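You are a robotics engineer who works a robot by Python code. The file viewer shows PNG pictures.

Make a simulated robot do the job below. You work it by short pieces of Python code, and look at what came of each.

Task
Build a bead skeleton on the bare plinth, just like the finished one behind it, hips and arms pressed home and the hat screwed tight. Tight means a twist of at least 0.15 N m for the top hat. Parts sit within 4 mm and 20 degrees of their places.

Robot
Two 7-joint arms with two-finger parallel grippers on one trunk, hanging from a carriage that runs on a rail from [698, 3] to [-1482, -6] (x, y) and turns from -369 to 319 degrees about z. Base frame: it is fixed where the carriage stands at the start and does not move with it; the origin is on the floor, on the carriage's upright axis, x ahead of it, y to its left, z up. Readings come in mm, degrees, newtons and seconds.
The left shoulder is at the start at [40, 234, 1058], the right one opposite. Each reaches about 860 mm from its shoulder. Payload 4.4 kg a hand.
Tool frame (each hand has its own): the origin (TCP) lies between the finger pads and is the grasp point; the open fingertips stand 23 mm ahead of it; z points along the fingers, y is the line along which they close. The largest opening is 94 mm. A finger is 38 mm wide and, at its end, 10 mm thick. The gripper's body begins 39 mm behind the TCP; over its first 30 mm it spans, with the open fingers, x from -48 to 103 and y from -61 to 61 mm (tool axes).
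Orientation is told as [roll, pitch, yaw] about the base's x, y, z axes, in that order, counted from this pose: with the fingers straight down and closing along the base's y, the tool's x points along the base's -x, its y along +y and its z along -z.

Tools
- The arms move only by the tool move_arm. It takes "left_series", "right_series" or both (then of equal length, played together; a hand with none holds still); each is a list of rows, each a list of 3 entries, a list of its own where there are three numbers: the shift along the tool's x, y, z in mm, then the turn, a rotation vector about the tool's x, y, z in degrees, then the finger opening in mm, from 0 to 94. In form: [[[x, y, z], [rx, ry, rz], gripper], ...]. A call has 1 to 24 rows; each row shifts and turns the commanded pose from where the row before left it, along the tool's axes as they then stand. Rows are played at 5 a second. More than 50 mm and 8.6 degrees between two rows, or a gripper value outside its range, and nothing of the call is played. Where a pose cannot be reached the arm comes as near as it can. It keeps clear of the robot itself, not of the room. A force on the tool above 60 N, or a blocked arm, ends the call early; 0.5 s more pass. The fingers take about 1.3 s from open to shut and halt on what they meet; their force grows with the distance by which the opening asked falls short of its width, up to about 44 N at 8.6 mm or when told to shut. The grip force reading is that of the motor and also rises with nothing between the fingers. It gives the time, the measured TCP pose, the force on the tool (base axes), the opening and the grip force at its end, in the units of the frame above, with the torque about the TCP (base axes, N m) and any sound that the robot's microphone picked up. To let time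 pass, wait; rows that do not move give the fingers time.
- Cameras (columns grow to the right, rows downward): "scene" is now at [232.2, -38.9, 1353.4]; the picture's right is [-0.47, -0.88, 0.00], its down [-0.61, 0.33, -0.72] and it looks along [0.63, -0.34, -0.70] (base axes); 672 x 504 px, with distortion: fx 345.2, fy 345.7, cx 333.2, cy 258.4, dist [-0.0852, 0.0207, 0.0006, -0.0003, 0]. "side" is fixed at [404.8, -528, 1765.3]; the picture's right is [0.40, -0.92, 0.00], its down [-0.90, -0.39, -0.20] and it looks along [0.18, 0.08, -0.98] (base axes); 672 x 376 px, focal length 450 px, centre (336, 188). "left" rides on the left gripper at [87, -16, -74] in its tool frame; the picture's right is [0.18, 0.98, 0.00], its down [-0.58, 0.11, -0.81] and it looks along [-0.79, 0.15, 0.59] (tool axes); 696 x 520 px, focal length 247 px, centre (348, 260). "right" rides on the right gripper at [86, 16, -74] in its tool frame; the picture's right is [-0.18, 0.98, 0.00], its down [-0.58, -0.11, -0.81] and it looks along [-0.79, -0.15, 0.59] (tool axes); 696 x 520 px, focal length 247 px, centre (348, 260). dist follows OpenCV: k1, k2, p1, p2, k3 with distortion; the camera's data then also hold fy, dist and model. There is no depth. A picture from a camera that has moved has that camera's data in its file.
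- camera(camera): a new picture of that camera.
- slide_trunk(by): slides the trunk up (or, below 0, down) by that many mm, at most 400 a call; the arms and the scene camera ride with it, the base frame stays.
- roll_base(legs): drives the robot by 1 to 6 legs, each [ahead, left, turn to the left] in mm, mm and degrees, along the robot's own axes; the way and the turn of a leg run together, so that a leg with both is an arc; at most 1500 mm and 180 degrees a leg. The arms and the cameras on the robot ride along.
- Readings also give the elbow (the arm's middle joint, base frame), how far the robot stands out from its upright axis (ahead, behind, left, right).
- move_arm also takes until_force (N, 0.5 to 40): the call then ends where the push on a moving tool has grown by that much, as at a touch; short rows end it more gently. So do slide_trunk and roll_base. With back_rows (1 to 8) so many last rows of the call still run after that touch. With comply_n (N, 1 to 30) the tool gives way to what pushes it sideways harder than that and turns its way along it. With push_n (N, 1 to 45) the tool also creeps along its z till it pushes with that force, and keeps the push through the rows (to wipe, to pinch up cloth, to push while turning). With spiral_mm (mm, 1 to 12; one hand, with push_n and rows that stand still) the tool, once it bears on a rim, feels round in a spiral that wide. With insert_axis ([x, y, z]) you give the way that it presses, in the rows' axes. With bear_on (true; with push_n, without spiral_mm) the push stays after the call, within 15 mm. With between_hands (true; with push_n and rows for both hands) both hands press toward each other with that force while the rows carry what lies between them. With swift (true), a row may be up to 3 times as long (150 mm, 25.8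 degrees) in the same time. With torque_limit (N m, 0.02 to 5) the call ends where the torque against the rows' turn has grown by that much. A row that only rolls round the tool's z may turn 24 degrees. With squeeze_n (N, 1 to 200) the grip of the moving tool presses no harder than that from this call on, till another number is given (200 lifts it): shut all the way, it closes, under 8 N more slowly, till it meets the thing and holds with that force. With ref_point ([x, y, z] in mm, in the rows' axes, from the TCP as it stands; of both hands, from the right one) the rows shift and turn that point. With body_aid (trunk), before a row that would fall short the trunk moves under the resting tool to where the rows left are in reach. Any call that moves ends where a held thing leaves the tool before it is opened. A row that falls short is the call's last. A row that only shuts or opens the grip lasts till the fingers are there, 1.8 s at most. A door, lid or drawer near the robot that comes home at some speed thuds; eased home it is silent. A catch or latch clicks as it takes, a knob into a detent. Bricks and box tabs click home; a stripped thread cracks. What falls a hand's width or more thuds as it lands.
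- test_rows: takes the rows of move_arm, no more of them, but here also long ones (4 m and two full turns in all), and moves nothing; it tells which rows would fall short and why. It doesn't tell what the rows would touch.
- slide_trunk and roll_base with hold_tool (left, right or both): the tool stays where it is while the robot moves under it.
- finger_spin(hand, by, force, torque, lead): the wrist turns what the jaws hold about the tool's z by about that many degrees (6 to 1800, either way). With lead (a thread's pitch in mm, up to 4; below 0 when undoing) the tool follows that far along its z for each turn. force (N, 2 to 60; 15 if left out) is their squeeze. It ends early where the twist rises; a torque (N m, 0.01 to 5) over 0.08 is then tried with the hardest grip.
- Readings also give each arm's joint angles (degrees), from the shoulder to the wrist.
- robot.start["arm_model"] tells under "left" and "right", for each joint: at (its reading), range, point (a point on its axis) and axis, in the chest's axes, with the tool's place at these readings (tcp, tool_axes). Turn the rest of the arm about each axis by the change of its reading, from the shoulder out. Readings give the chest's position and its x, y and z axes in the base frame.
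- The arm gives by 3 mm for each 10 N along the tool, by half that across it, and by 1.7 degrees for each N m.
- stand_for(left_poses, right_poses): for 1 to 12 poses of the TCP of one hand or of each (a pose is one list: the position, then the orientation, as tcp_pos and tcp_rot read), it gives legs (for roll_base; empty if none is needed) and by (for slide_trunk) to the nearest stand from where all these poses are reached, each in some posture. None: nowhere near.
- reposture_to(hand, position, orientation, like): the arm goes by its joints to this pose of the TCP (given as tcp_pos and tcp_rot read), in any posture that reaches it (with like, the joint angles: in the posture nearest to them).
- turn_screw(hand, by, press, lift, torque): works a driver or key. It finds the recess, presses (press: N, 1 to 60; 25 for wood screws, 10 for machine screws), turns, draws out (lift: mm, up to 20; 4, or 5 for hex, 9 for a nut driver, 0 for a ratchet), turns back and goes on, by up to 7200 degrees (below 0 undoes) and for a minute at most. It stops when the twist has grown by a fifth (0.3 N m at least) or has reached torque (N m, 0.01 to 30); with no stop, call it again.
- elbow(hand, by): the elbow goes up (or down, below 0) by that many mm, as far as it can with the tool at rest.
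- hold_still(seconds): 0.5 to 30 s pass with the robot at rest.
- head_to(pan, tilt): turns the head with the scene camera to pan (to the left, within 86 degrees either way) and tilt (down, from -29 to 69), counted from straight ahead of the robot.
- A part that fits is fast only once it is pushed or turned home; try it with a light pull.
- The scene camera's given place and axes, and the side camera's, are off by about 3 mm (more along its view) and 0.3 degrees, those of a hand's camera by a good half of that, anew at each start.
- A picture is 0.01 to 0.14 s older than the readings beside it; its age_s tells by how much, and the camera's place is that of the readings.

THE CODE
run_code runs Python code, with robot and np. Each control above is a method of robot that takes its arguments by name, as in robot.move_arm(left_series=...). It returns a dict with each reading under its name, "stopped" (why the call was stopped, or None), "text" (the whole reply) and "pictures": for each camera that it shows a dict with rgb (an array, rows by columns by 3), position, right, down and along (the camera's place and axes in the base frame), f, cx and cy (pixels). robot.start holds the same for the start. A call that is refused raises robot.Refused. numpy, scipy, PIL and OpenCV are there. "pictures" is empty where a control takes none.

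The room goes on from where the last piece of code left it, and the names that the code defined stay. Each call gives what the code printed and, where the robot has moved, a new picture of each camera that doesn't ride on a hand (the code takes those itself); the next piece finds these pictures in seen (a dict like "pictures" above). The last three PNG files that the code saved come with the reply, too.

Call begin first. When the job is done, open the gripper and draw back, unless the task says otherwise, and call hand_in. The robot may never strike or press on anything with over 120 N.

Request:
begin()

```text
The code runs in /workdir/runs/start0.
time: 0.0
left_tcp_pos: [483.2, -19.8, 1091.8]
left_tcp_rot: [0.1, 0.0, 0.0]
left_wrist_force: [-1.2, 0.4, -0.4]
left_torque: [-0.01, 0.01, -0.01]
left_finger_gap: 93.7
left_grasp_force: 0.0
left_joint angles: [96.5, 9.2, -65.9, 88.3, 96.2, -115.2, 81.8]
left_elbow: [411.8, 266.5, 1112.8]
right_tcp_pos: [398.1, -423.8, 1021.0]
right_tcp_rot: [-0.1, 0.0, 0.2]
right_wrist_force: [0.1, -0.5, -0.3]
right_torque: [0.02, 0.0, 0.0]
right_finger_gap: 93.9
right_grasp_force: 0.0
right_joint angles: [71.1, 75.4, -45.9, 116.5, 97.6, -115.2, 40.9]
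right_elbow: [156.0, -588.2, 1040.8]
trunk travel left (down, up): [-275.0, 495.0]
robot x, y, heading: [0.9, 0.8, -0.0]
stands out: [531.0, 94.0, 339.0, 668.0]
chest position: [-0.3, 0.1, 1057.2]
chest axes: [[1.0, 0.0, 0.0], [0.0, 1.0, 0.0], [0.0, 0.0, 1.0]]
head pan, tilt: [-28.3, 44.1]
at 0 s; pictures: scene, side
```

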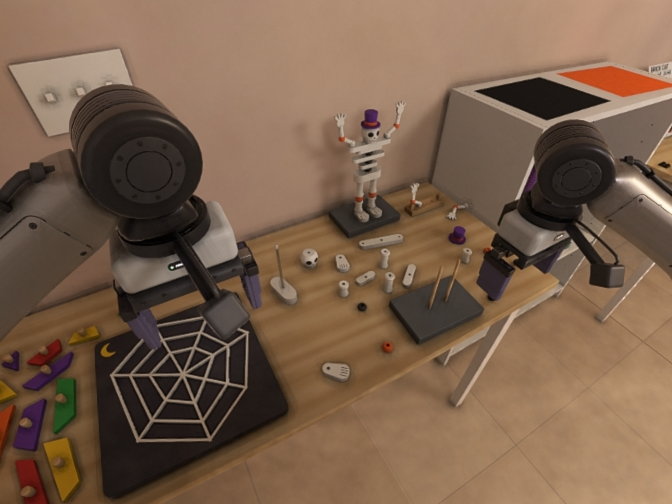

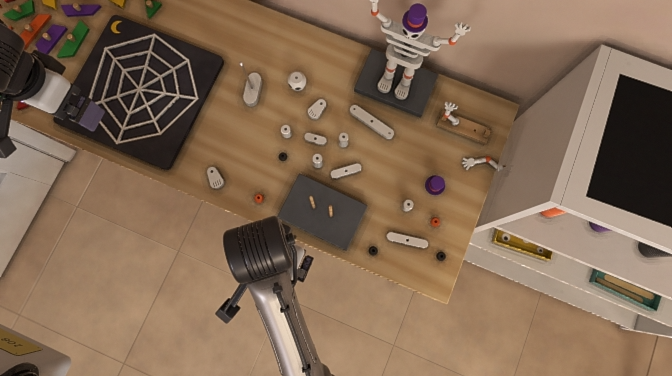

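```python
import numpy as np, cv2
from PIL import Image
print(robot.start.keys())
print(robot.start['text'] if 'text' in robot.start else '')
for k,v in robot.start['pictures'].items():
    print(k, {a:(b if a!='rgb' else b.shape) for a,b in v.items()})
print(robot.start['arm_model'])
def crop(img,x0,y0,x1,y1,s,name):
    im=Image.fromarray(img[y0:y1,x0:x1]).resize(((x1-x0)*s,(y1-y0)*s),Image.BICUBIC)
    im.save(name)
P=robot.start['pictures']
crop(P['scene']['rgb'],250,80,530,400,4,'a.png')
crop(P['side']['rgb'],190,0,530,310,4,'b.png')
```

```text
dict_keys(['stopped', 'text', 'time', 'left_tcp_pos', 'left_tcp_rot', 'left_wrist_force', 'left_torque', 'left_finger_gap', 'left_grasp_force', 'left_joint angles', 'left_elbow', 'right_tcp_pos', 'right_tcp_rot', 'right_wrist_force', 'right_torque', 'right_finger_gap', 'right_grasp_force', 'right_joint angles', 'right_elbow', 'trunk travel left (down, up)', 'robot x, y, heading', 'stands out', 'chest position', 'chest axes', 'head pan, tilt', 'pictures', 'arm_model'])
time: 0.0
left_tcp_pos: [483.2, -19.8, 1091.8]
left_tcp_rot: [0.1, 0.0, 0.0]
left_wrist_force: [-1.2, 0.4, -0.4]
left_torque: [-0.01, 0.01, -0.01]
left_finger_gap: 93.7
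left_grasp_force: 0.0
left_joint angles: [96.5, 9.2, -65.9, 88.3, 96.2, -115.2, 81.8]
left_elbow: [411.8, 266.5, 1112.8]
right_tcp_pos: [398.1, -423.8, 1021.0]
right_tcp_rot: [-0.1, 0.0, 0.2]
right_wrist_force: [0.1, -0.5, -0.3]
right_torque: [0.02, 0.0, 0.0]
right_finger_gap: 93.9
right_grasp_force: 0.0
right_joint angles: [71.1, 75.4, -45.9, 116.5, 97.6, -115.2, 40.9]
right_elbow: [156.0, -588.2, 1040.8]
trunk travel left (down, up): [-275.0, 495.0]
robot x, y, heading: [0.9, 0.8, -0.0]
stands out: [531.0, 94.0, 339.0, 668.0]
chest position: [-0.3, 0.1, 1057.2]
chest axes: [[1.0, 0.0, 0.0], [0.0, 1.0, 0.0], [0.0, 0.0, 1.0]]
head pan, tilt: [-28.3, 44.1]
scene {'position': array([ 232.2,  -38.9, 1353.4]), 'right': array([-0.4739, -0.8806,  0.    ]), 'down': array([-0.6123,  0.3295, -0.7187]), 'along': array([ 0.6329, -0.3406, -0.6953]), 'f': 345.2, 'cx': 333.2, 'cy': 258.4, 'fy': 345.7, 'dist': array([-0.0852,  0.0207,  0.0006, -0.0003,  0.    ]), 'model': 'radial', 'age_s': 0.043, 'rgb': (504, 672, 3)}
right {'position': array([ 310.6, -406.5, 1096. ]), 'right': array([0.1835, 0.983 , 0.0022]), 'down': array([ 0.5806, -0.1103,  0.8066]), 'along': array([ 0.7932, -0.1468, -0.591 ]), 'f': 246.6, 'cx': 348.0, 'cy': 260.0, 'age_s': 0.029, 'rgb': (520, 696, 3)}
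left {'position': array([ 396.5,  -37.1, 1166.1]), 'right': array([-1.827e-01,  9.832e-01,  9.000e-04]), 'down': array([0.5807, 0.1071, 0.8071]), 'along': array([ 0.7934,  0.148 , -0.5905]), 'f': 246.6, 'cx': 348.0, 'cy': 260.0, 'age_s': 0.019, 'rgb': (520, 696, 3)}
side {'position': array([ 404.8, -528. , 1765.3]), 'right': array([ 0.3951, -0.9187,  0.    ]), 'down': array([-0.9006, -0.3873, -0.1974]), 'along': array([ 0.1813,  0.078 , -0.9803]), 'f': 449.7, 'cx': 336.0, 'cy': 188.0, 'age_s': 0.015, 'rgb': (376, 672, 3)}
{'left': {'at': [96.47, 9.2, -65.91, 88.27, 96.25, -115.17, 81.83], 'range': [[-66.0, 170.0], [-23.0, 147.0], [-147.0, 147.0], [2.0, 144.0], [-164.0, 164.0], [-115.0, 115.0], [-172.0, 172.0]], 'point': [[40.0, 161.4, 0.0], [40.0, 234.4, 0.0], [150.2, 252.3, 12.5], [410.4, 266.1, 54.9], [454.4, 178.6, 102.3], [482.9, -19.7, 196.4], [482.9, -19.7, 141.4]], 'axis': [[0.0, -1.0, 0.0], [-0.1127, 0.0, 0.9936], [-0.9808, -0.1599, -0.1113], [0.1678, -0.4029, -0.8997], [-0.1286, 0.8959, -0.4252], [-0.9899, -0.1421, 0.0], [0.0001, -0.0001, 1.0]], 'slides': [False, False, False, False, False, False, False], 'tcp': [482.8, -19.7, 34.4], 'tool_axes': [[-1.0, -0.0001, 0.0001], [-0.0001, 1.0, 0.0001], [-0.0001, 0.0001, -1.0]]}, 'right': {'at': [71.13, 75.42, -45.88, 116.5, 97.61, -115.17, 40.89], 'range': [[-66.0, 170.0], [-23.0, 147.0], [-147.0, 147.0], [2.0, 144.0], [-164.0, 164.0], [-115.0, 115.0], [-172.0, 172.0]], 'point': [[40.0, -161.4, 0.0], [40.0, -234.3, 0.0], [66.8, -343.1, -9.1], [156.8, -591.1, -16.9], [247.0, -553.9, 31.1], [398.3, -422.5, 125.1], [398.3, -422.5, 70.1]], 'axis': [[0.0, -1.0, 0.0], [-0.3234, 0.0, -0.9463], [0.2382, -0.9678, -0.0814], [-0.4053, -0.1753, 0.8972], [0.6835, 0.5936, 0.4247], [0.6554, -0.7553, 0.0009], [0.0002, -0.0011, -1.0]],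 'slides': [False, False, False, False, False, False, False], 'tcp': [398.3, -422.7, -36.9], 'tool_axes': [[-1.0, -0.001, -0.0002], [-0.001, 1.0, -0.0011], [0.0002, -0.0011, -1.0]]}}
at 0 s; pictures: a.png, b.png
```

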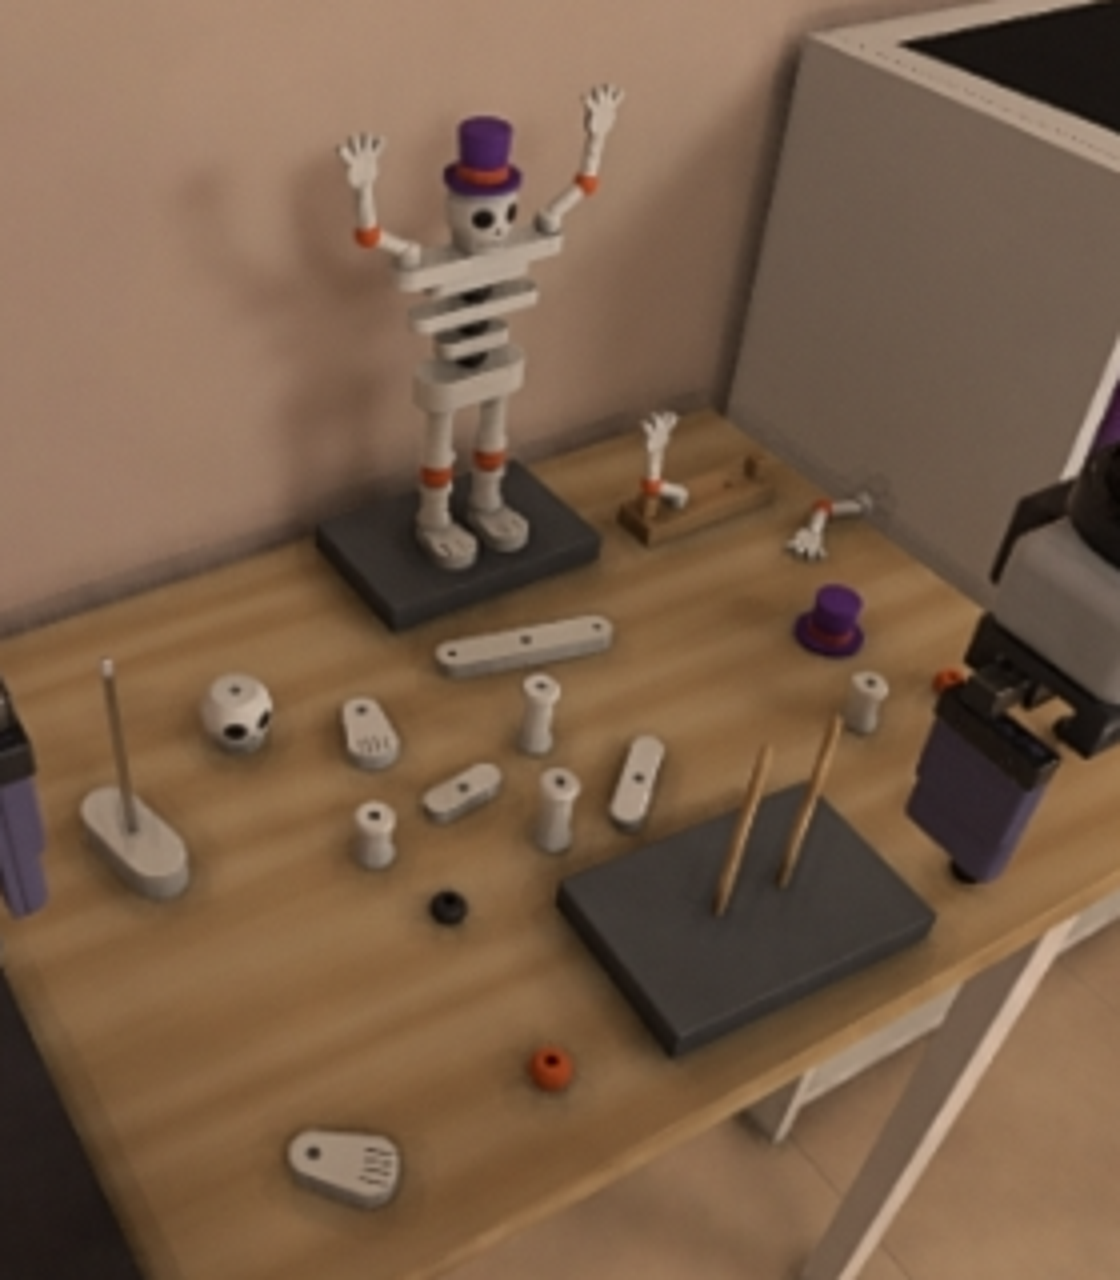

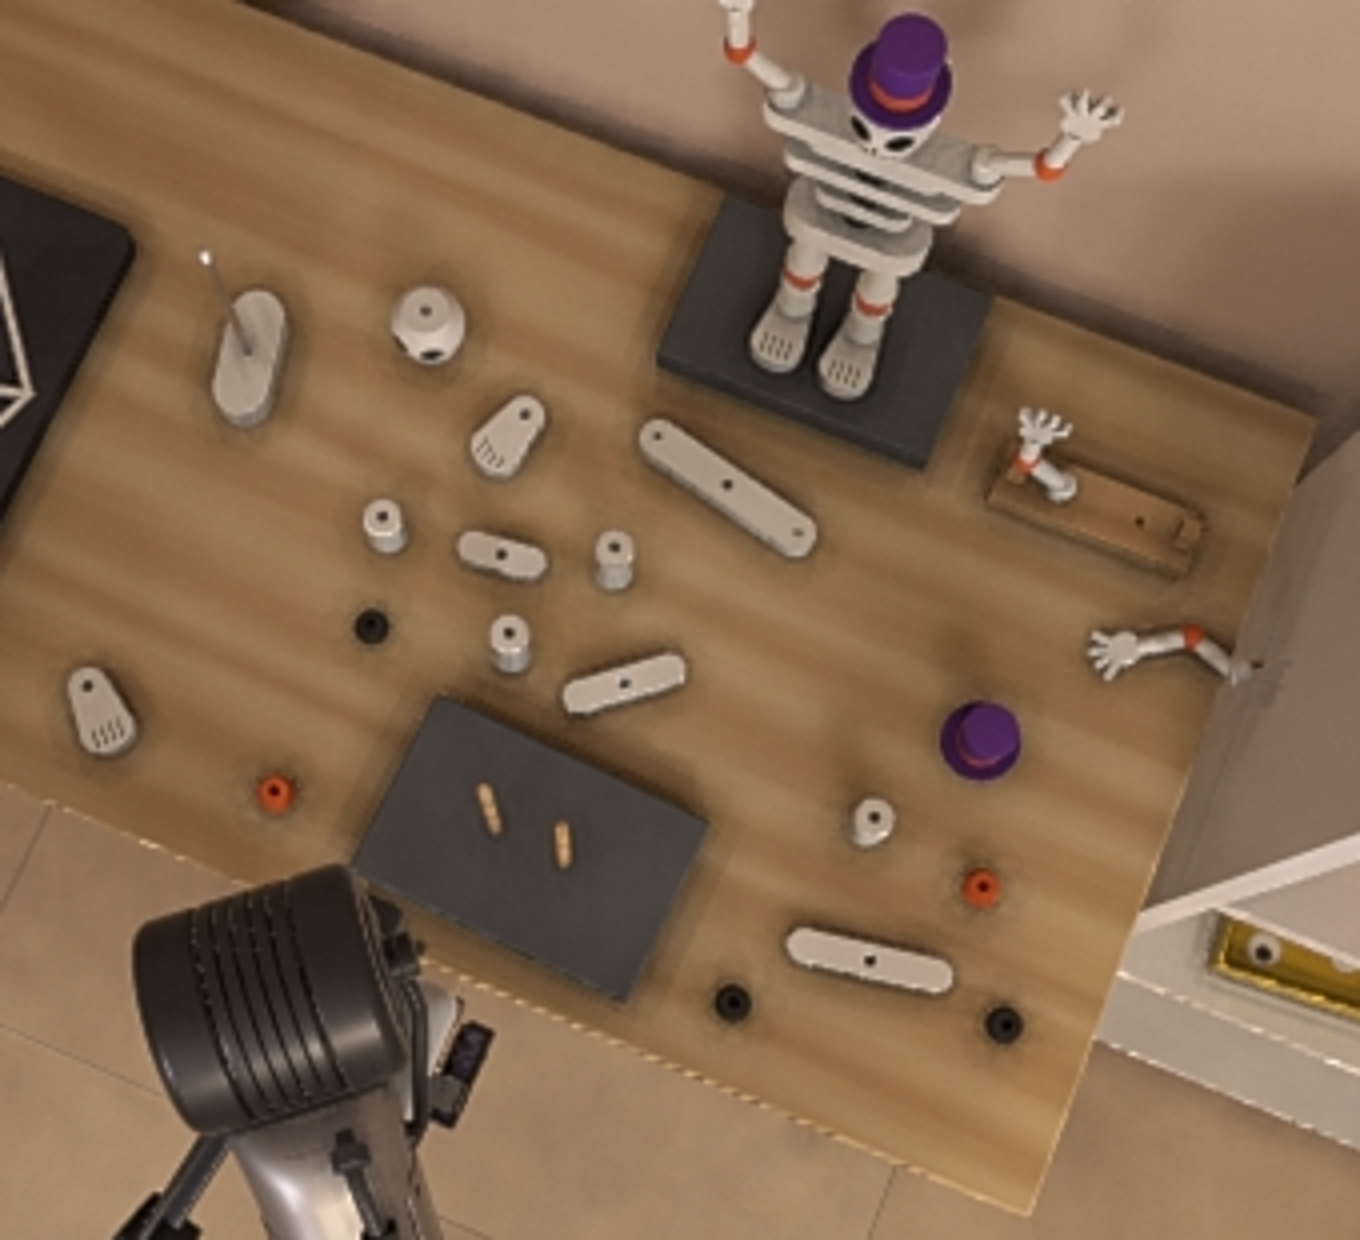

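```python
from scipy.spatial.transform import Rotation as Rot
def ray(p,u,v):
    fx=p['f']; fy=p.get('fy',fx)
    if 'dist' in p and p['dist'] is not None:
        K=np.array([[fx,0,p['cx']],[0,fy,p['cy']],[0,0,1.]])
        n=cv2.undistortPoints(np.array([[[u,v]]],float),K,np.array(p['dist'],float))[0,0]
    else: n=np.array([(u-p['cx'])/fx,(v-p['cy'])/fy])
    d=p['along']+n[0]*p['right']+n[1]*p['down']
    return np.array(p['position'],float), d/np.linalg.norm(d)
def proj(p,X):
    X=np.atleast_2d(np.array(X,float))-p['position']
    c=np.stack([X@p['right'],X@p['down'],X@p['along']],1)
    fx=p['f']; fy=p.get('fy',fx)
    x=c[:,0]/c[:,2]; y=c[:,1]/c[:,2]
    if 'dist' in p and p['dist'] is not None:
        k1,k2,p1,p2,k3=p['dist']; r2=x*x+y*y; s=1+k1*r2+k2*r2**2+k3*r2**3
        x,y=x*s+2*p1*x*y+p2*(r2+2*x*x), y*s+p1*(r2+2*y*y)+2*p2*x*y
    o=np.stack([fx*x+p['cx'],fy*y+p['cy']],1)
    return o[0] if len(o)==1 else o
def onz(p,u,v,z):
    o,d=ray(p,u,v); return o+d*(z-o[2])/d[2]
def tri(obs):
    A=np.zeros((3,3));b=np.zeros(3);rs=[]
    for p,u,v in obs:
        o,d=ray(p,u,v);M=np.eye(3)-np.outer(d,d);A+=M;b+=M@o;rs.append((o,M))
    X=np.linalg.solve(A,b)
    return X,[round(float(np.linalg.norm(M@(X-o))),1) for o,M in rs]
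np.set_printoptions(precision=1,suppress=True)
S0=P['scene'];D0=P['side']
def a(u,v): return (S0,250+(u+.5)/4-.5,80+(v+.5)/4-.5)
def b(u,v): return (D0,190+(u+.5)/4-.5,0+(v+.5)/4-.5)
pts={'foot1hole':((313,1153),(88,686)),'foot2hole':((361,709),(525,414)),'orange1':((551,1060),(274,791)),'shin1':((374,815),(382,517)),
'thigh1':((560,781),(509,633)),'thigh2':((541,686),(614,548)),'rib_s':((463,788),(501,554)),'rib_m':((639,777),(625,684)),'shoulder':((526,639),(727,485)),
'shL':((452,654),(658,436)),'shR':((597,627),(798,533)),'skull':((235,690),(426,311)),'spinetip':((107,662),(205,257)),'spinebase':((132,830),(248,351)),'shin2':((870,683),(874,818)),
'rodLtop':((767,747),(484,787)),'rodLbot':((720,912),(496,832)),'rodRtop':((838,717),(562,824)),'rodRbot':((785,886),(564,865)),'hat':((839,598),(993,727)),'modelhat':((485,128),(913,44)),
'plinthcorner':((560,885),(441,697)),'elbow2':((824,507),(1193,636)),'elbow1':((651,488),(1026,461)),'black1':((449,901),(371,624))}
for k,(p1,p2) in pts.items(): print(k,*tri([a(*p1),b(*p2)]))
Image.fromarray(P['right']['rgb']).resize((1392,1040),Image.BICUBIC).save('a.png')
Image.fromarray(P['left']['rgb']).resize((1392,1040),Image.BICUBIC).save('b.png')
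```

```text
foot1hole [ 511.1 -176.6  776.5] [1.5, 1.5]
foot2hole [ 757.9 -338.2  775. ] [2.1, 2.1]
orange1 [ 498.3 -299.   778.9] [1.0, 1.0]
shin1 [ 662.  -292.9  797.2] [1.7, 1.7]
thigh1 [ 625.4 -387.6  810.2] [1.6, 1.6]
thigh2 [ 693.  -421.5  810.1] [1.6, 1.6]
rib_s [ 675.  -359.2  772.7] [2.1, 2.1]
rib_m [ 633.  -454.4  772.5] [1.4, 1.4]
shoulder [ 764.3 -462.9  775. ] [1.9, 1.9]
shL [ 776.6 -414.6  773. ] [2.3, 2.3]
shR [ 753.9 -511.5  773.4] [2.1, 2.1]
skull [ 782.7 -266.6  802.4] [2.6, 2.6]
spinetip [ 724.9 -177.4  907. ] [1.2, 1.2]
spinebase [ 726.5 -176.4  783.5] [2.5, 2.5]
shin2 [ 612.6 -610.2  795.2] [1.0, 1.0]
rodLtop [ 527.6 -421.7  907. ] [1.4, 1.4]
rodLbot [ 525.  -422.7  786.9] [0.9, 0.9]
rodRtop [ 525.8 -463.7  908.3] [1.3, 1.3]
rodRbot [ 522.6 -464.5  786.4] [1.4, 1.4]
hat [ 685.4 -652.7  793.1] [2.1, 2.1]
modelhat [ 877.3 -480.  1061.2] [2.3, 2.3]
plinthcorner [ 583.5 -362.9  781.1] [1.1, 1.1]
elbow2 [ 786.8 -741.5  771.3] [1.9, 1.9]
elbow1 [ 835.8 -614.6  798.6] [2.0, 2.0]
black1 [ 607.3 -308.2  774.7] [1.8, 1.8]
at 0 s; pictures: a.png, b.png
```

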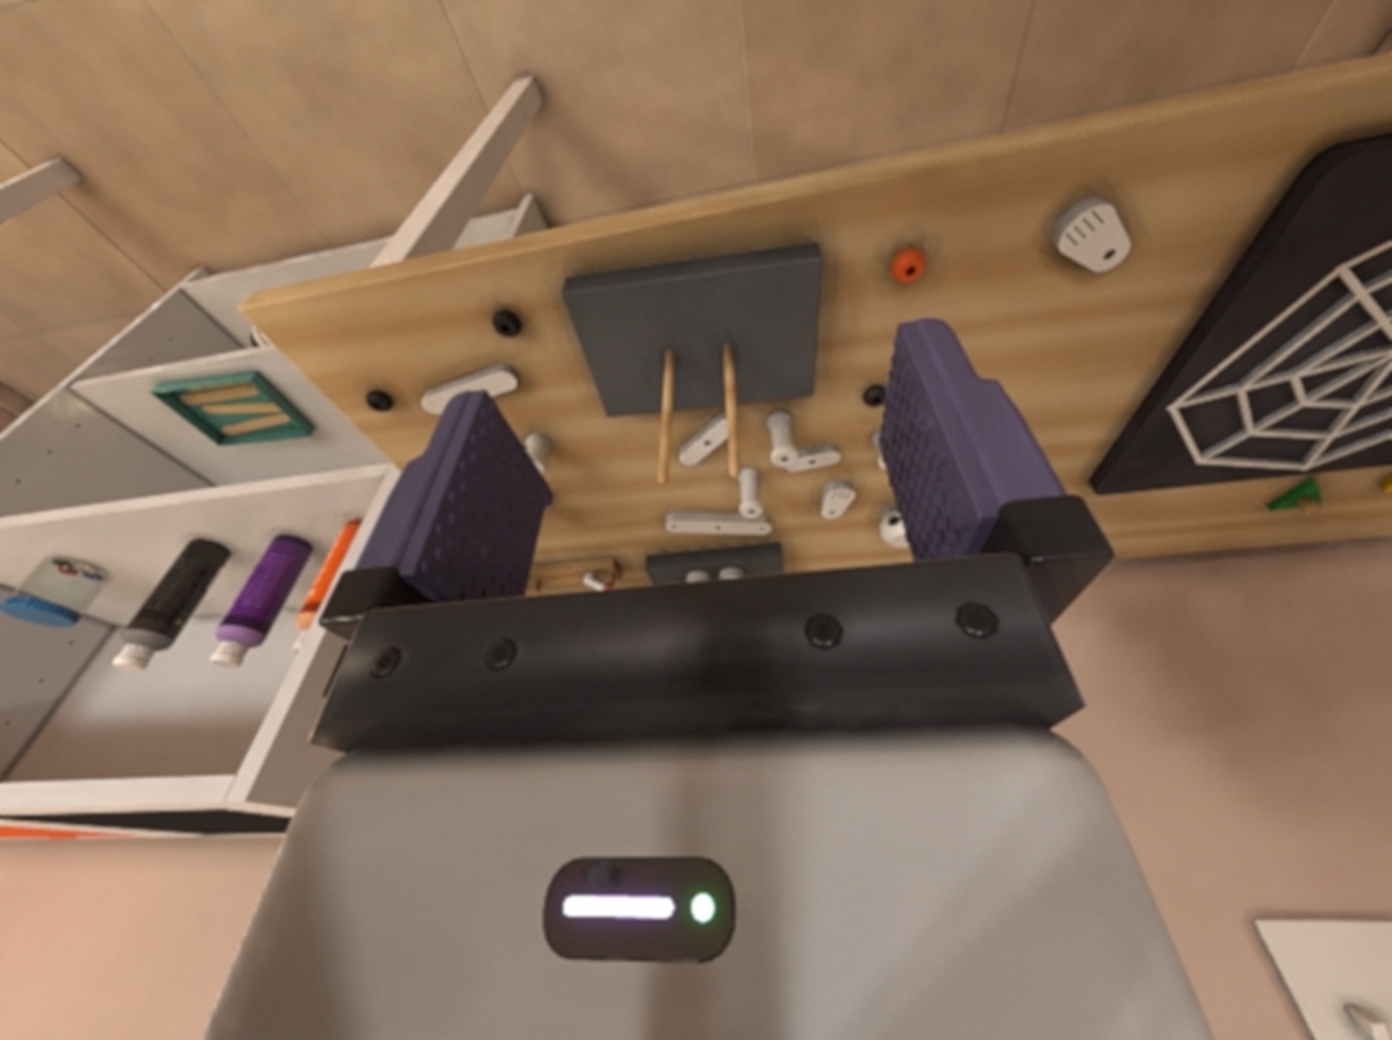

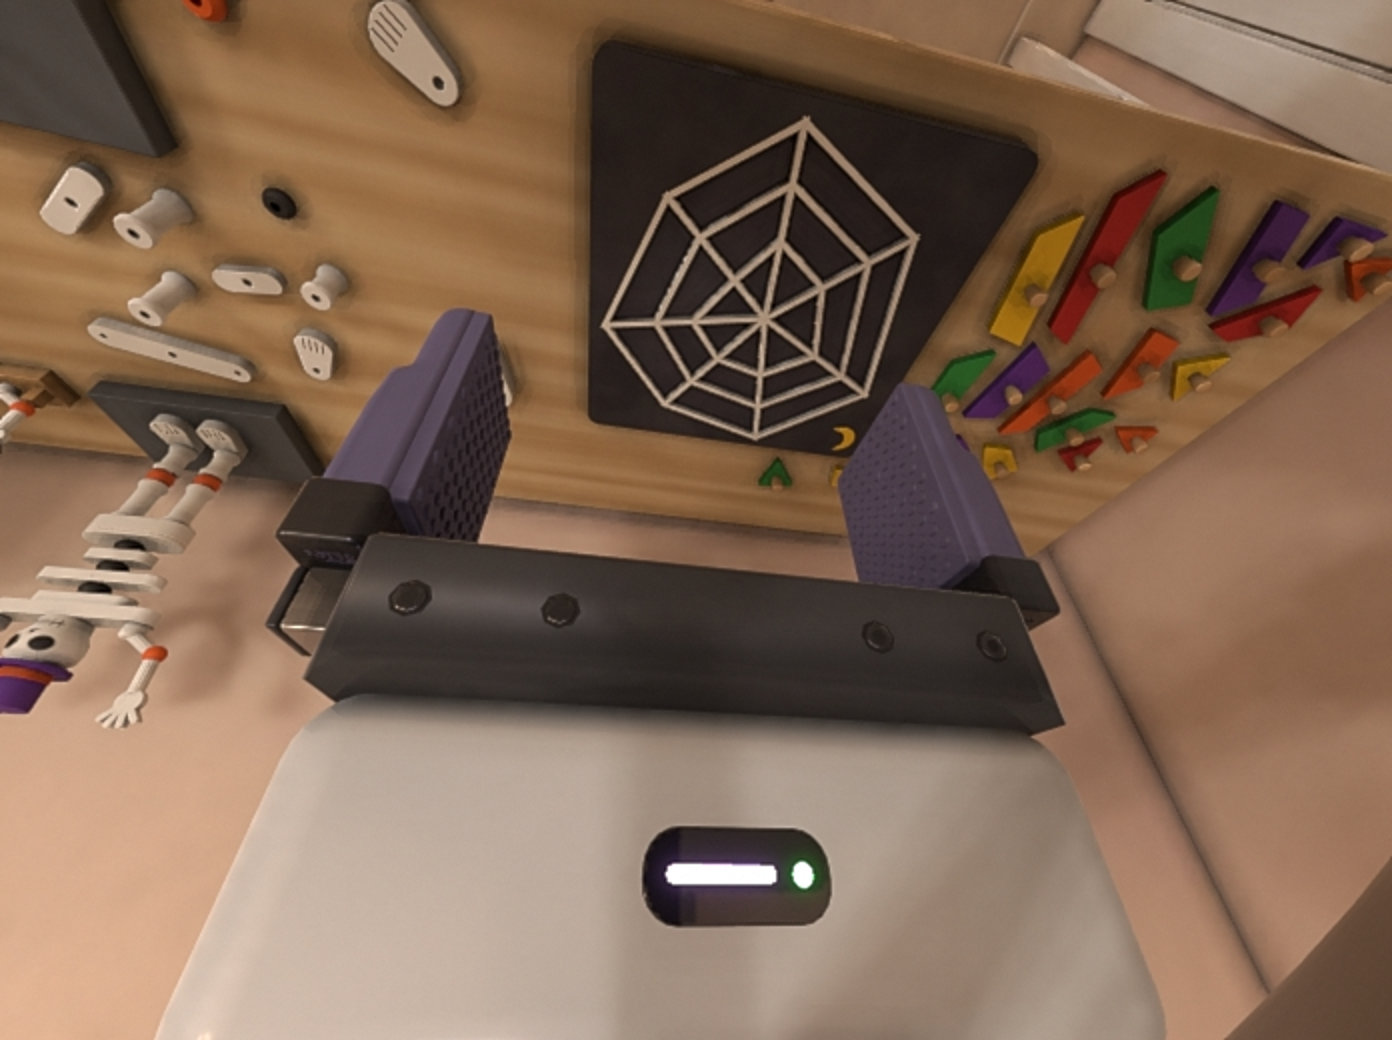

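```python
import time
R0=np.diag([-1.,1,-1])
def rpy2R(r): return Rot.from_euler('xyz',r,degrees=True).as_matrix()@R0
def R2rpy(R): return Rot.from_matrix(R@R0.T).as_euler('xyz',degrees=True)
ST={'r':robot.start}
def upd(r):
    if 'right_tcp_pos' in r: ST['r']=r
    return r
def pose(h):
    r=ST['r']; return np.array(r[h+'_tcp_pos'],float), rpy2R(r[h+'_tcp_rot'])
def show(h=None,r=None):
    r=r or ST['r']
    for hh in ([h] if h else ['left','right']):
        print(hh,'t',r['time'],'pos',r[hh+'_tcp_pos'],'rot',r[hh+'_tcp_rot'],'F',r[hh+'_wrist_force'],'T',r[hh+'_torque'],'gap',r[hh+'_finger_gap'],'gf',r[hh+'_grasp_force'],'stop',r['stopped'])
def showj(h):
    r=ST['r']; print(h,'q',r[h+'_joint angles'],'elbow',r[h+'_elbow'],'chest',r['chest position'],'base',r['robot x, y, heading'])
r=robot.camera(camera='right'); print(r.keys()); print(r['text'])
for poses in ([[787,-741,790,0,0,0]],[[787,-741,790,0,0,0],[525,-443,1080,0,0,0],[511,-176,790,0,0,0]],[[525,-443,900,0,0,90],[525,-443,900,0,0,-90]]):
    try:
        r=robot.stand_for(right_poses=poses); print(r['text'])
    except Exception as e: print(e)
```

```text
dict_keys(['stopped', 'text', 'taken', 'pictures'])
taken
legs: [[530.1, 2.3, 0.0]]
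by: 0.0
legs: [[669.8, 2.9, 0.0]]
by: 100.0
legs: []
by: 0.0
at 0 s; pictures: scene, side
```

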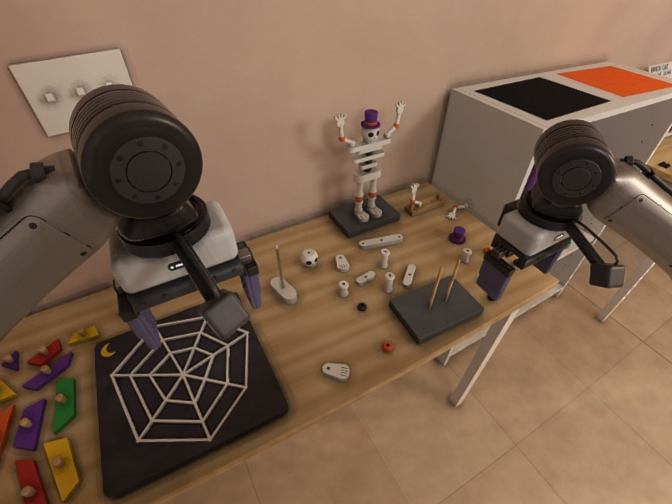

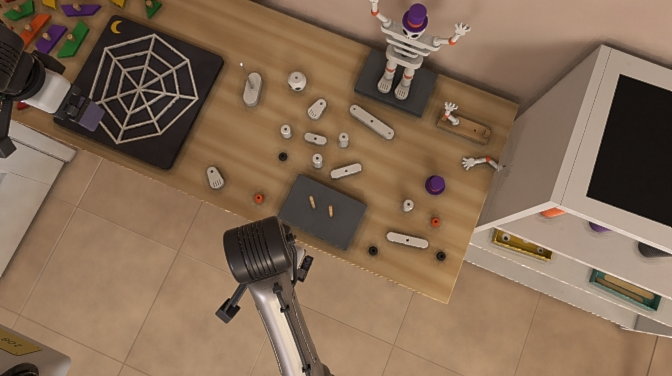

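```python
AM=robot.start['arm_model']
def fk(h,q,chestp=None,chestR=None,full=False):
    m=AM[h]; T=np.eye(4); pts=[]; axs=[]
    for i in range(7):
        ax=np.array(m['axis'][i]); ax=ax/np.linalg.norm(ax); p=np.array(m['point'][i])
        pts.append(T[:3,:3]@p+T[:3,3]); axs.append(T[:3,:3]@ax)
        Ri=Rot.from_rotvec(ax*np.radians(q[i]-m['at'][i])).as_matrix()
        Ti=np.eye(4);Ti[:3,:3]=Ri;Ti[:3,3]=p-Ri@p; T=T@Ti
    pos=T[:3,:3]@np.array(m['tcp'])+T[:3,3]; R=T[:3,:3]@np.array(m['tool_axes']).T
    if chestp is None: chestp=np.array(ST['r']['chest position']); chestR=np.array(ST['r']['chest axes']).T
    pos=chestR@pos+chestp; R=chestR@R
    if full: return pos,R,[chestR@p+chestp for p in pts],[chestR@x for x in axs]
    return pos,R
print(fk('right',ST['r']['right_joint angles'])[0])
for nm,(u,v) in {'tab_fr':(1030,1213),'tab_br':(1315,418),'tab_f':(0,780),'tab_b':(250,0),'armpeg':(1258,665),'hand':(1100,652)}.items(): print(nm,onz(*b(u,v),762))
print('cab back top',tri([(S0,452,89),(D0,604,46)]))
print('cab front top',tri([(S0,547,121),(D0,556,203)]))
for nm,(u,v) in {'c1':(352,868),'c2':(441,697),'c3':(708,823),'c4':(624,997)}.items(): print(nm,onz(*b(u,v),783))
print('model hands',tri([a(602,100),b(1090,108)]))
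from scipy.optimize import least_squares
def ik(h,pos,R,chestp,hd,q0=None,n=12,seed=0):
    cR=Rot.from_euler('z',hd,degrees=True).as_matrix(); rg=np.array(AM[h]['range']); rs=np.random.RandomState(seed); out=[]
    def f(q):
        p,Rr=fk(h,q,np.array(chestp,float),cR)
        return np.r_[p-pos,Rot.from_matrix(Rr@R.T).as_rotvec()*300]
    for k in range(n):
        s=np.clip(q0,rg[:,0]+.5,rg[:,1]-.5) if (k==0 and q0 is not None) else rs.uniform(rg[:,0],rg[:,1])
        o=least_squares(f,s,bounds=(rg[:,0],rg[:,1]),max_nfev=60)
        if o.cost<1: out.append(o.x)
    return out
t=time.time()
for q in ik('right',np.array([787,-741,790.]),R0,[400,0,1057],-20,ST['r']['right_joint angles']): print(q, fk('right',q,np.array([400,0,1057.]),Rot.from_euler('z',-20,degrees=True).as_matrix(),True)[2][3])
print(time.time()-t)
```

```text
[ 398.  -422.5 1020. ]
tab_fr [ 452.4 -769.4  762. ]
tab_br [ 946.6 -764.4  762. ]
tab_f [ 445.  -149.1  762. ]
tab_b [946.8 -68.  762. ]
armpeg [ 790.7 -782.7  762. ]
hand [ 762.1 -696.7  762. ]
cab back top (array([ 953.6, -801. , 1045. ]), [1.3, 1.3])
cab front top (array([ 650.9, -799.5, 1066.1]), [2.1, 2.1])
c1 [ 476.7 -357.2  783. ]
c2 [ 584.1 -362.7  783. ]
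c3 [ 577.2 -527.5  783. ]
c4 [ 471.  -522.2  783. ]
model hands (array([ 877. , -560.7, 1064. ]), [2.3, 2.3])
[ 65.3  46.4 -51.5  43.9  64.1 -91.2 -28.4] [ 513.9 -561.2  959.2]
[ 99.2  19.3 146.9  43.9  34.4  61.  117.1] [ 636.  -484.3 1087.1]
[  62.6   16.3   42.8   44.   -31.2 -101.3  -61.9] [ 619.6 -462.5  914.7]
0.8699920177459717
at 0 s; pictures: none, as the robot has not moved
```

```python
GR={'left':94,'right':94}
def mkrows(p0,Ra,p1,Rb,g,step=45,ang=8.0,nmin=1):
    rv=Rot.from_matrix(Ra.T@Rb).as_rotvec(); dp=np.array(p1,float)-p0
    n=int(max(nmin,np.ceil(np.linalg.norm(dp)/step),np.ceil(np.degrees(np.linalg.norm(rv))/ang)))
    rows=[];R=Ra.copy()
    for i in range(n):
        rows.append([[float(x) for x in R.T@dp/n],[float(x) for x in np.degrees(rv)/n],float(g)])
        R=R@Rot.from_rotvec(rv/n).as_matrix()
    return rows
def mv(h,rows,**kw):
    r=None
    for i in range(0,len(rows),24):
        r=upd(robot.move_arm(**{h+'_series':rows[i:i+24]},**kw))
        if r['stopped']: print('STOPPED:',r['stopped']); break
    return r
def asR(R):
    R=np.array(R,float); return rpy2R(R) if R.shape==(3,) else R
def test(h,p,R=None):
    p0,Ra=pose(h); Rb=Ra if R is None else asR(R)
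    rows=mkrows(p0,Ra,p,Rb,GR[h])
    if len(rows)>24: rows=mkrows(p0,Ra,p,Rb,GR[h],step=100,ang=15)
    return robot.test_rows(**{h+'_series':rows})
def go(h,p,R=None,g=None,step=45,ang=8.0,nmin=1,**kw):
    p0,Ra=pose(h); Rb=Ra if R is None else asR(R)
    if g is not None: GR[h]=g
    r=mv(h,mkrows(p0,Ra,p,Rb,GR[h],step,ang,nmin),**kw)
    p1,R1=pose(h); e=np.linalg.norm(p1-p); ea=np.degrees(Rot.from_matrix(R1.T@Rb).magnitude())
    if (e>3 or ea>1.5) and not r['stopped']: print('OFF by',p1-p,ea, r['text'].split('\n')[0])
    return r
r=test('left',[330,260,1080],[0,0,0]); print(r)
```

```text
{'stopped': None, 'text': 'every row is in reach', 'every row is in reach': '', 'pictures': {}}
at 0 s; pictures: scene, side
```

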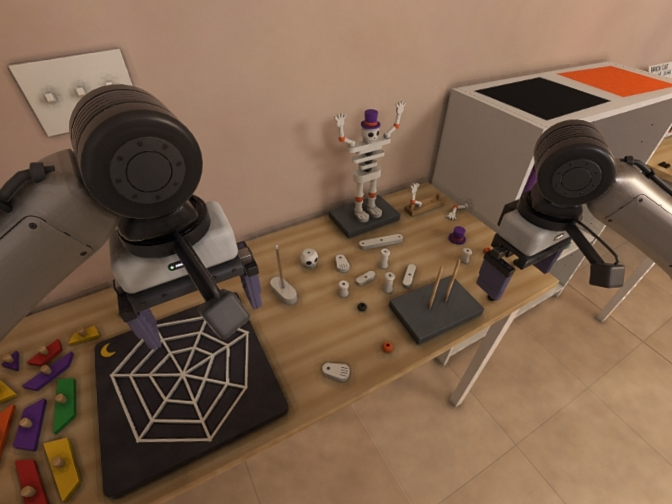

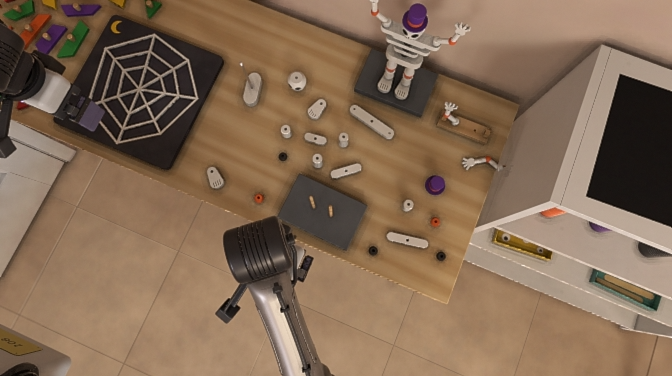

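```python
r=go('left',[330,260,1080],[0,0,0]); print(r['text']); print(r['pictures'].keys())
r=upd(robot.roll_base(legs=[[200,0,0]])); print(r['text'])
```

```text
time: 2.1
left_tcp_pos: [332.0, 260.4, 1081.5]
left_tcp_rot: [-0.2, -0.1, -0.1]
left_wrist_force: [-0.1, -0.2, 0.1]
left_torque: [0.02, 0.0, 0.02]
left_finger_gap: 93.7
left_grasp_force: 0.1
left_joint angles: [108.5, 62.0, -73.9, 131.8, 119.1, -107.1, 75.5]
left_elbow: [226.8, 553.9, 1130.4]
right_tcp_pos: [398.0, -423.9, 1020.9]
right_tcp_rot: [-0.1, 0.0, 0.1]
right_wrist_force: [0.4, -0.1, -0.5]
right_torque: [0.0, 0.04, -0.01]
right_finger_gap: 93.9
right_grasp_force: 0.0
right_joint angles: [71.0, 75.5, -45.9, 116.6, 97.5, -115.0, 40.8]
right_elbow: [154.2, -591.4, 1041.5]
left joints allow a turn about the tool's z of: [250.0, -100.0]
trunk travel left (down, up): [-275.0, 495.0]
robot x, y, heading: [0.9, 0.8, -0.0]
stands out: [454.0, 94.0, 621.0, 669.0]
chest position: [1.0, -0.7, 1058.5]
chest axes: [[1.0, -0.0001, 0.0], [0.0001, 1.0, -0.0001], [0.0, 0.0001, 1.0]]
head pan, tilt: [-28.3, 44.1]
dict_keys([])
time: 4.0
left_tcp_pos: [526.2, 260.8, 1080.5]
left_tcp_rot: [0.0, 0.0, 0.0]
left_wrist_force: [0.1, -1.1, -0.5]
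left_torque: [-0.03, 0.02, -0.01]
left_finger_gap: 93.7
left_grasp_force: 0.0
left_joint angles: [108.4, 61.9, -74.0, 131.7, 119.1, -107.2, 75.6]
left_elbow: [423.4, 549.0, 1132.2]
right_tcp_pos: [591.9, -421.0, 1020.8]
right_tcp_rot: [-0.1, 0.0, 0.2]
right_wrist_force: [-0.7, 0.1, -0.4]
right_torque: [-0.01, 0.01, -0.01]
right_finger_gap: 93.9
right_grasp_force: 0.0
right_joint angles: [71.0, 75.5, -45.9, 116.6, 97.5, -115.0, 40.9]
right_elbow: [349.9, -589.9, 1039.8]
trunk travel left (down, up): [-276.0, 494.0]
robot x, y, heading: [190.7, 1.1, -0.1]
stands out: [454.0, 94.0, 621.0, 668.0]
chest position: [194.2, 1.3, 1058.4]
chest axes: [[1.0, 0.0002, 0.0004], [-0.0002, 1.0, 0.0], [-0.0004, 0.0, 1.0]]
head pan, tilt: [-28.3, 44.0]
at 4 s; pictures: scene, side
```

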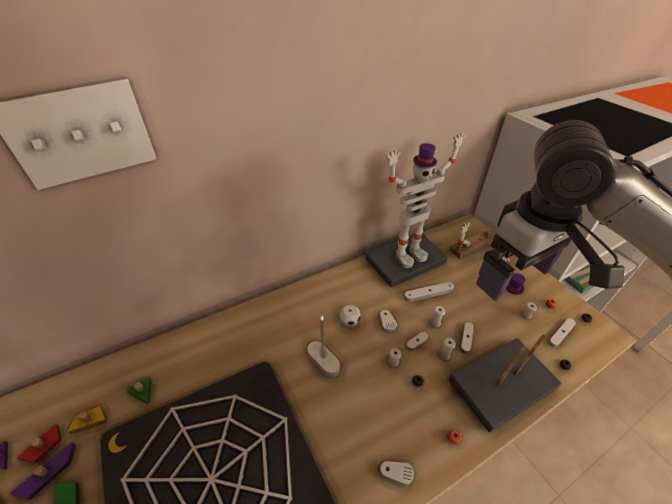

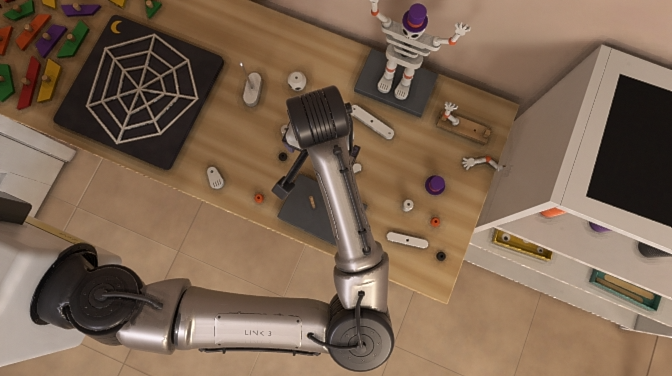

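```python
PICS=[]
def snap(h):
    r=robot.camera(camera=h); p=r['pictures'][h]; p['cam']=h; p['id']=len(PICS)
    if h in('left','right'): p['tcp']=pose(h); p['q']=ST['r'][h+'_joint angles']
    PICS.append(p); return p
def view(p,name,box=None,s=2,rot=None,grid=True,marks=None,gamma=1.0):
    """save an enlarged crop with tick labels in ORIGINAL pixel coords; hand pictures are turned by 180 deg when rot"""
    img=p['rgb']; H,W=img.shape[:2]
    x0,y0,x1,y1=[int(round(t)) for t in (box or (0,0,W,H))]; x0=max(x0,0);y0=max(y0,0);x1=min(x1,W);y1=min(y1,H)
    im=cv2.resize(img[y0:y1,x0:x1],None,fx=s,fy=s,interpolation=cv2.INTER_CUBIC)
    if gamma!=1: im=(255*(im/255.)**gamma).astype(np.uint8)
    if rot is None: rot=p['down'][2]>0.05 and p.get('cam') in('left','right')
    if rot: im=im[::-1,::-1].copy()
    h,w=im.shape[:2]
    def m(u,v):
        x=(u-x0+.5)*s-.5;y=(v-y0+.5)*s-.5
        if rot:x=w-1-x;y=h-1-y
        return int(round(x)),int(round(y))
    if grid:
        st=50 if s<=2 else (20 if s<=5 else 10)
        for u in range((x0//st+1)*st,x1,st):
            x,_=m(u,y0); cv2.line(im,(x,0),(x,10),(0,255,255),1); cv2.line(im,(x,h-10),(x,h),(0,255,255),1); cv2.putText(im,str(u),(x-14,24),0,.45,(0,255,255),1)
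        for v in range((y0//st+1)*st,y1,st):
            _,y=m(x0,v); cv2.line(im,(0,y),(10,y),(0,255,255),1); cv2.line(im,(w-10,y),(w,y),(0,255,255),1); cv2.putText(im,str(v),(12,y+5),0,.45,(0,255,255),1)
    for mk in (marks if marks is not None else []):
        cv2.circle(im,m(mk[0],mk[1]),2,(0,255,0) if len(mk)<3 else mk[2],-1)
    if name: Image.fromarray(im).save(name)
    p['inv']=lambda X,Y:(p,x0+((w-1-X if rot else X)+.5)/s-.5,y0+((h-1-Y if rot else Y)+.5)/s-.5)
    return im
print(test('right',[720,-470,1010],[0,-45,0])['text'])
r=go('right',[720,-470,1010],[0,-45,0]); show('right'); showj('right')
p1=snap('right'); view(p1,'a.png')
```

```text
every row is in reach
right t 5.7 pos [719.7, -471.1, 1011.1] rot [0.1, -44.8, 0.0] F [-0.8, 0.0, 0.0] T [-0.03, 0.02, 0.01] gap 93.9 gf 0.0 stop None
right q [59.0, 79.9, -43.8, 111.7, 68.7, -67.3, 31.1] elbow [321.9, -594.7, 1033.2] chest [194.2, 1.2, 1058.4] base [191.2, 1.1, -0.1]
at 6 s; pictures: scene, side, a.png
```

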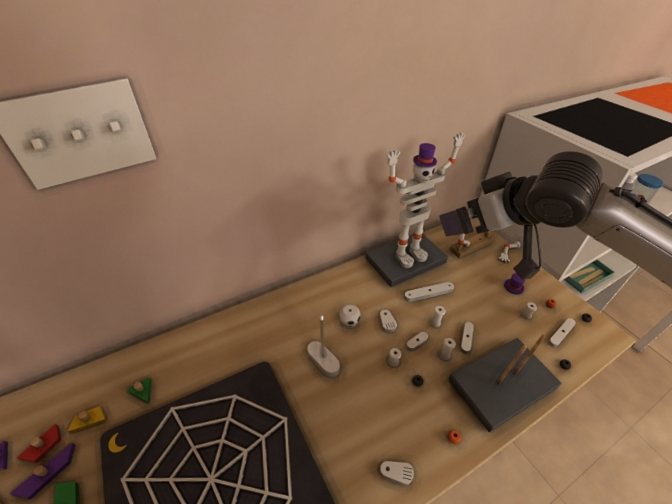

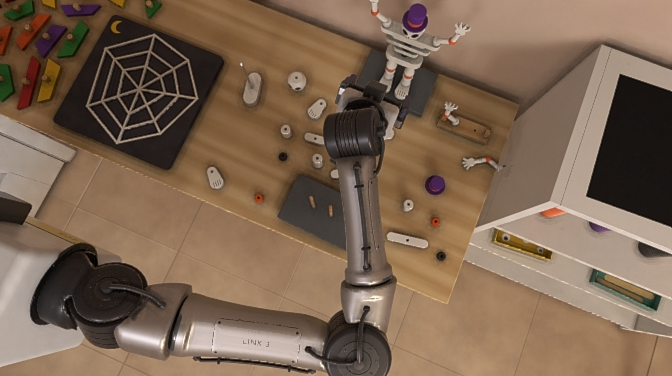

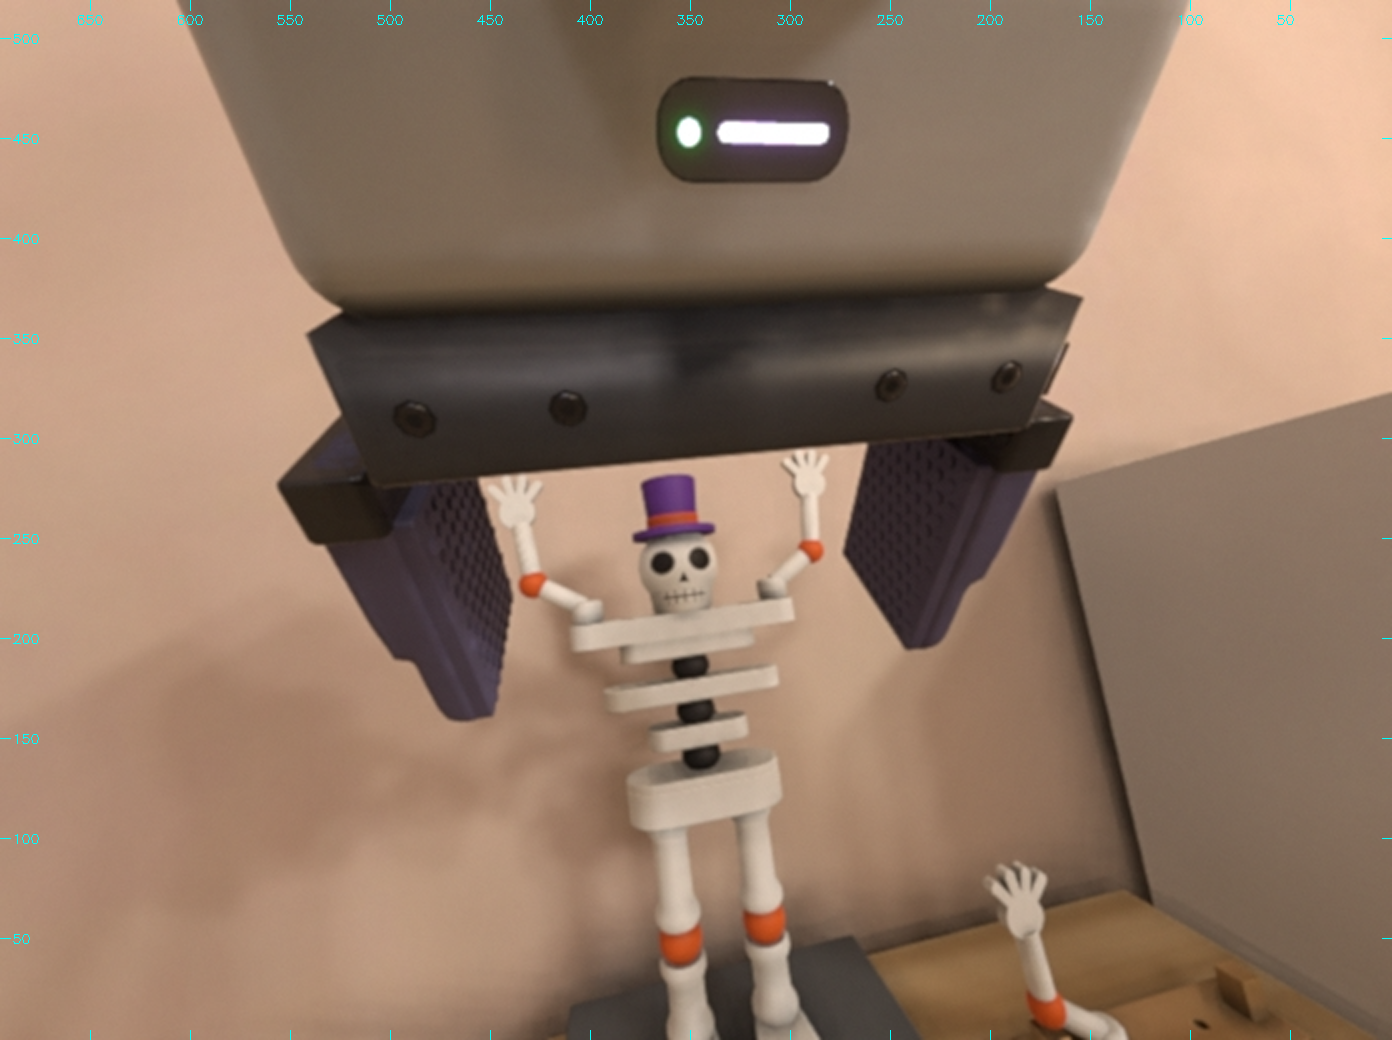

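```python
def rect(p,origin,ex,ey,w,h,s,name=None,st=10,lab=None,gamma=1.0):
    """resample picture on a plane: point = origin + a*ex + b*ey, a in w=(a0,a1) to the right, b in h=(b0,b1) upward; s px/mm"""
    A=np.arange(w[0],w[1],1/s);B=np.arange(h[1],h[0],-1/s)
    aa,bb=np.meshgrid(A,B); X=np.array(origin,float)+aa[...,None]*np.array(ex,float)+bb[...,None]*np.array(ey,float)
    uv=proj(p,X.reshape(-1,3)).reshape(aa.shape+(2,)).astype(np.float32)
    im=cv2.remap(p['rgb'],uv[...,0],uv[...,1],cv2.INTER_CUBIC)
    if gamma!=1: im=(255*(im/255.)**gamma).astype(np.uint8)
    H,W=im.shape[:2]
    for t in range(int(np.ceil(w[0]/st))*st,int(w[1]),st):
        x=int(round((t-w[0])*s)); cv2.line(im,(x,0),(x,8),(0,255,255),1); cv2.line(im,(x,H-8),(x,H),(0,255,255),1)
        if (t//st)%2==0 or s*st>45: cv2.putText(im,str(t),(x-14,22),0,.4,(0,255,255),1)
    for t in range(int(np.ceil(h[0]/st))*st,int(h[1]),st):
        y=int(round((h[1]-t)*s)); cv2.line(im,(0,y),(8,y),(0,255,255),1); cv2.line(im,(W-8,y),(W,y),(0,255,255),1); cv2.putText(im,str(t),(10,y+4),0,.4,(0,255,255),1)
    if name: Image.fromarray(im).save(name)
    return im
go('right',[790,-490,1035],[0,-45,0]); p2=snap('right')
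go('right',[780,-490,950],[0,-45,0]); p3=snap('right')
go('right',[770,-490,915],[0,-35,0]); p4=snap('right'); show('right')
i2=rect(p2,[877,-480,0],[0,-1,0],[0,0,1],(-100,100),(920,1090),4)
i3=rect(p3,[877,-480,0],[0,-1,0],[0,0,1],(-100,100),(850,1000),4)
i4=rect(p4,[877,-480,0],[0,-1,0],[0,0,1],(-100,100),(760,930),4)
Image.fromarray(np.vstack([i2,i3])).save('a.png');Image.fromarray(i4).save('b.png'); view(p4,'c.png',(50,0,600,310),2.5)
```

```text
right t 8.2 pos [768.9, -490.9, 914.7] rot [0.5, -35.3, -0.1] F [-1.0, 0.1, 0.2] T [-0.01, 0.0, 0.01] gap 93.9 gf 0.1 stop None
at 8 s; pictures: scene, side, a.png, b.png, c.png
```

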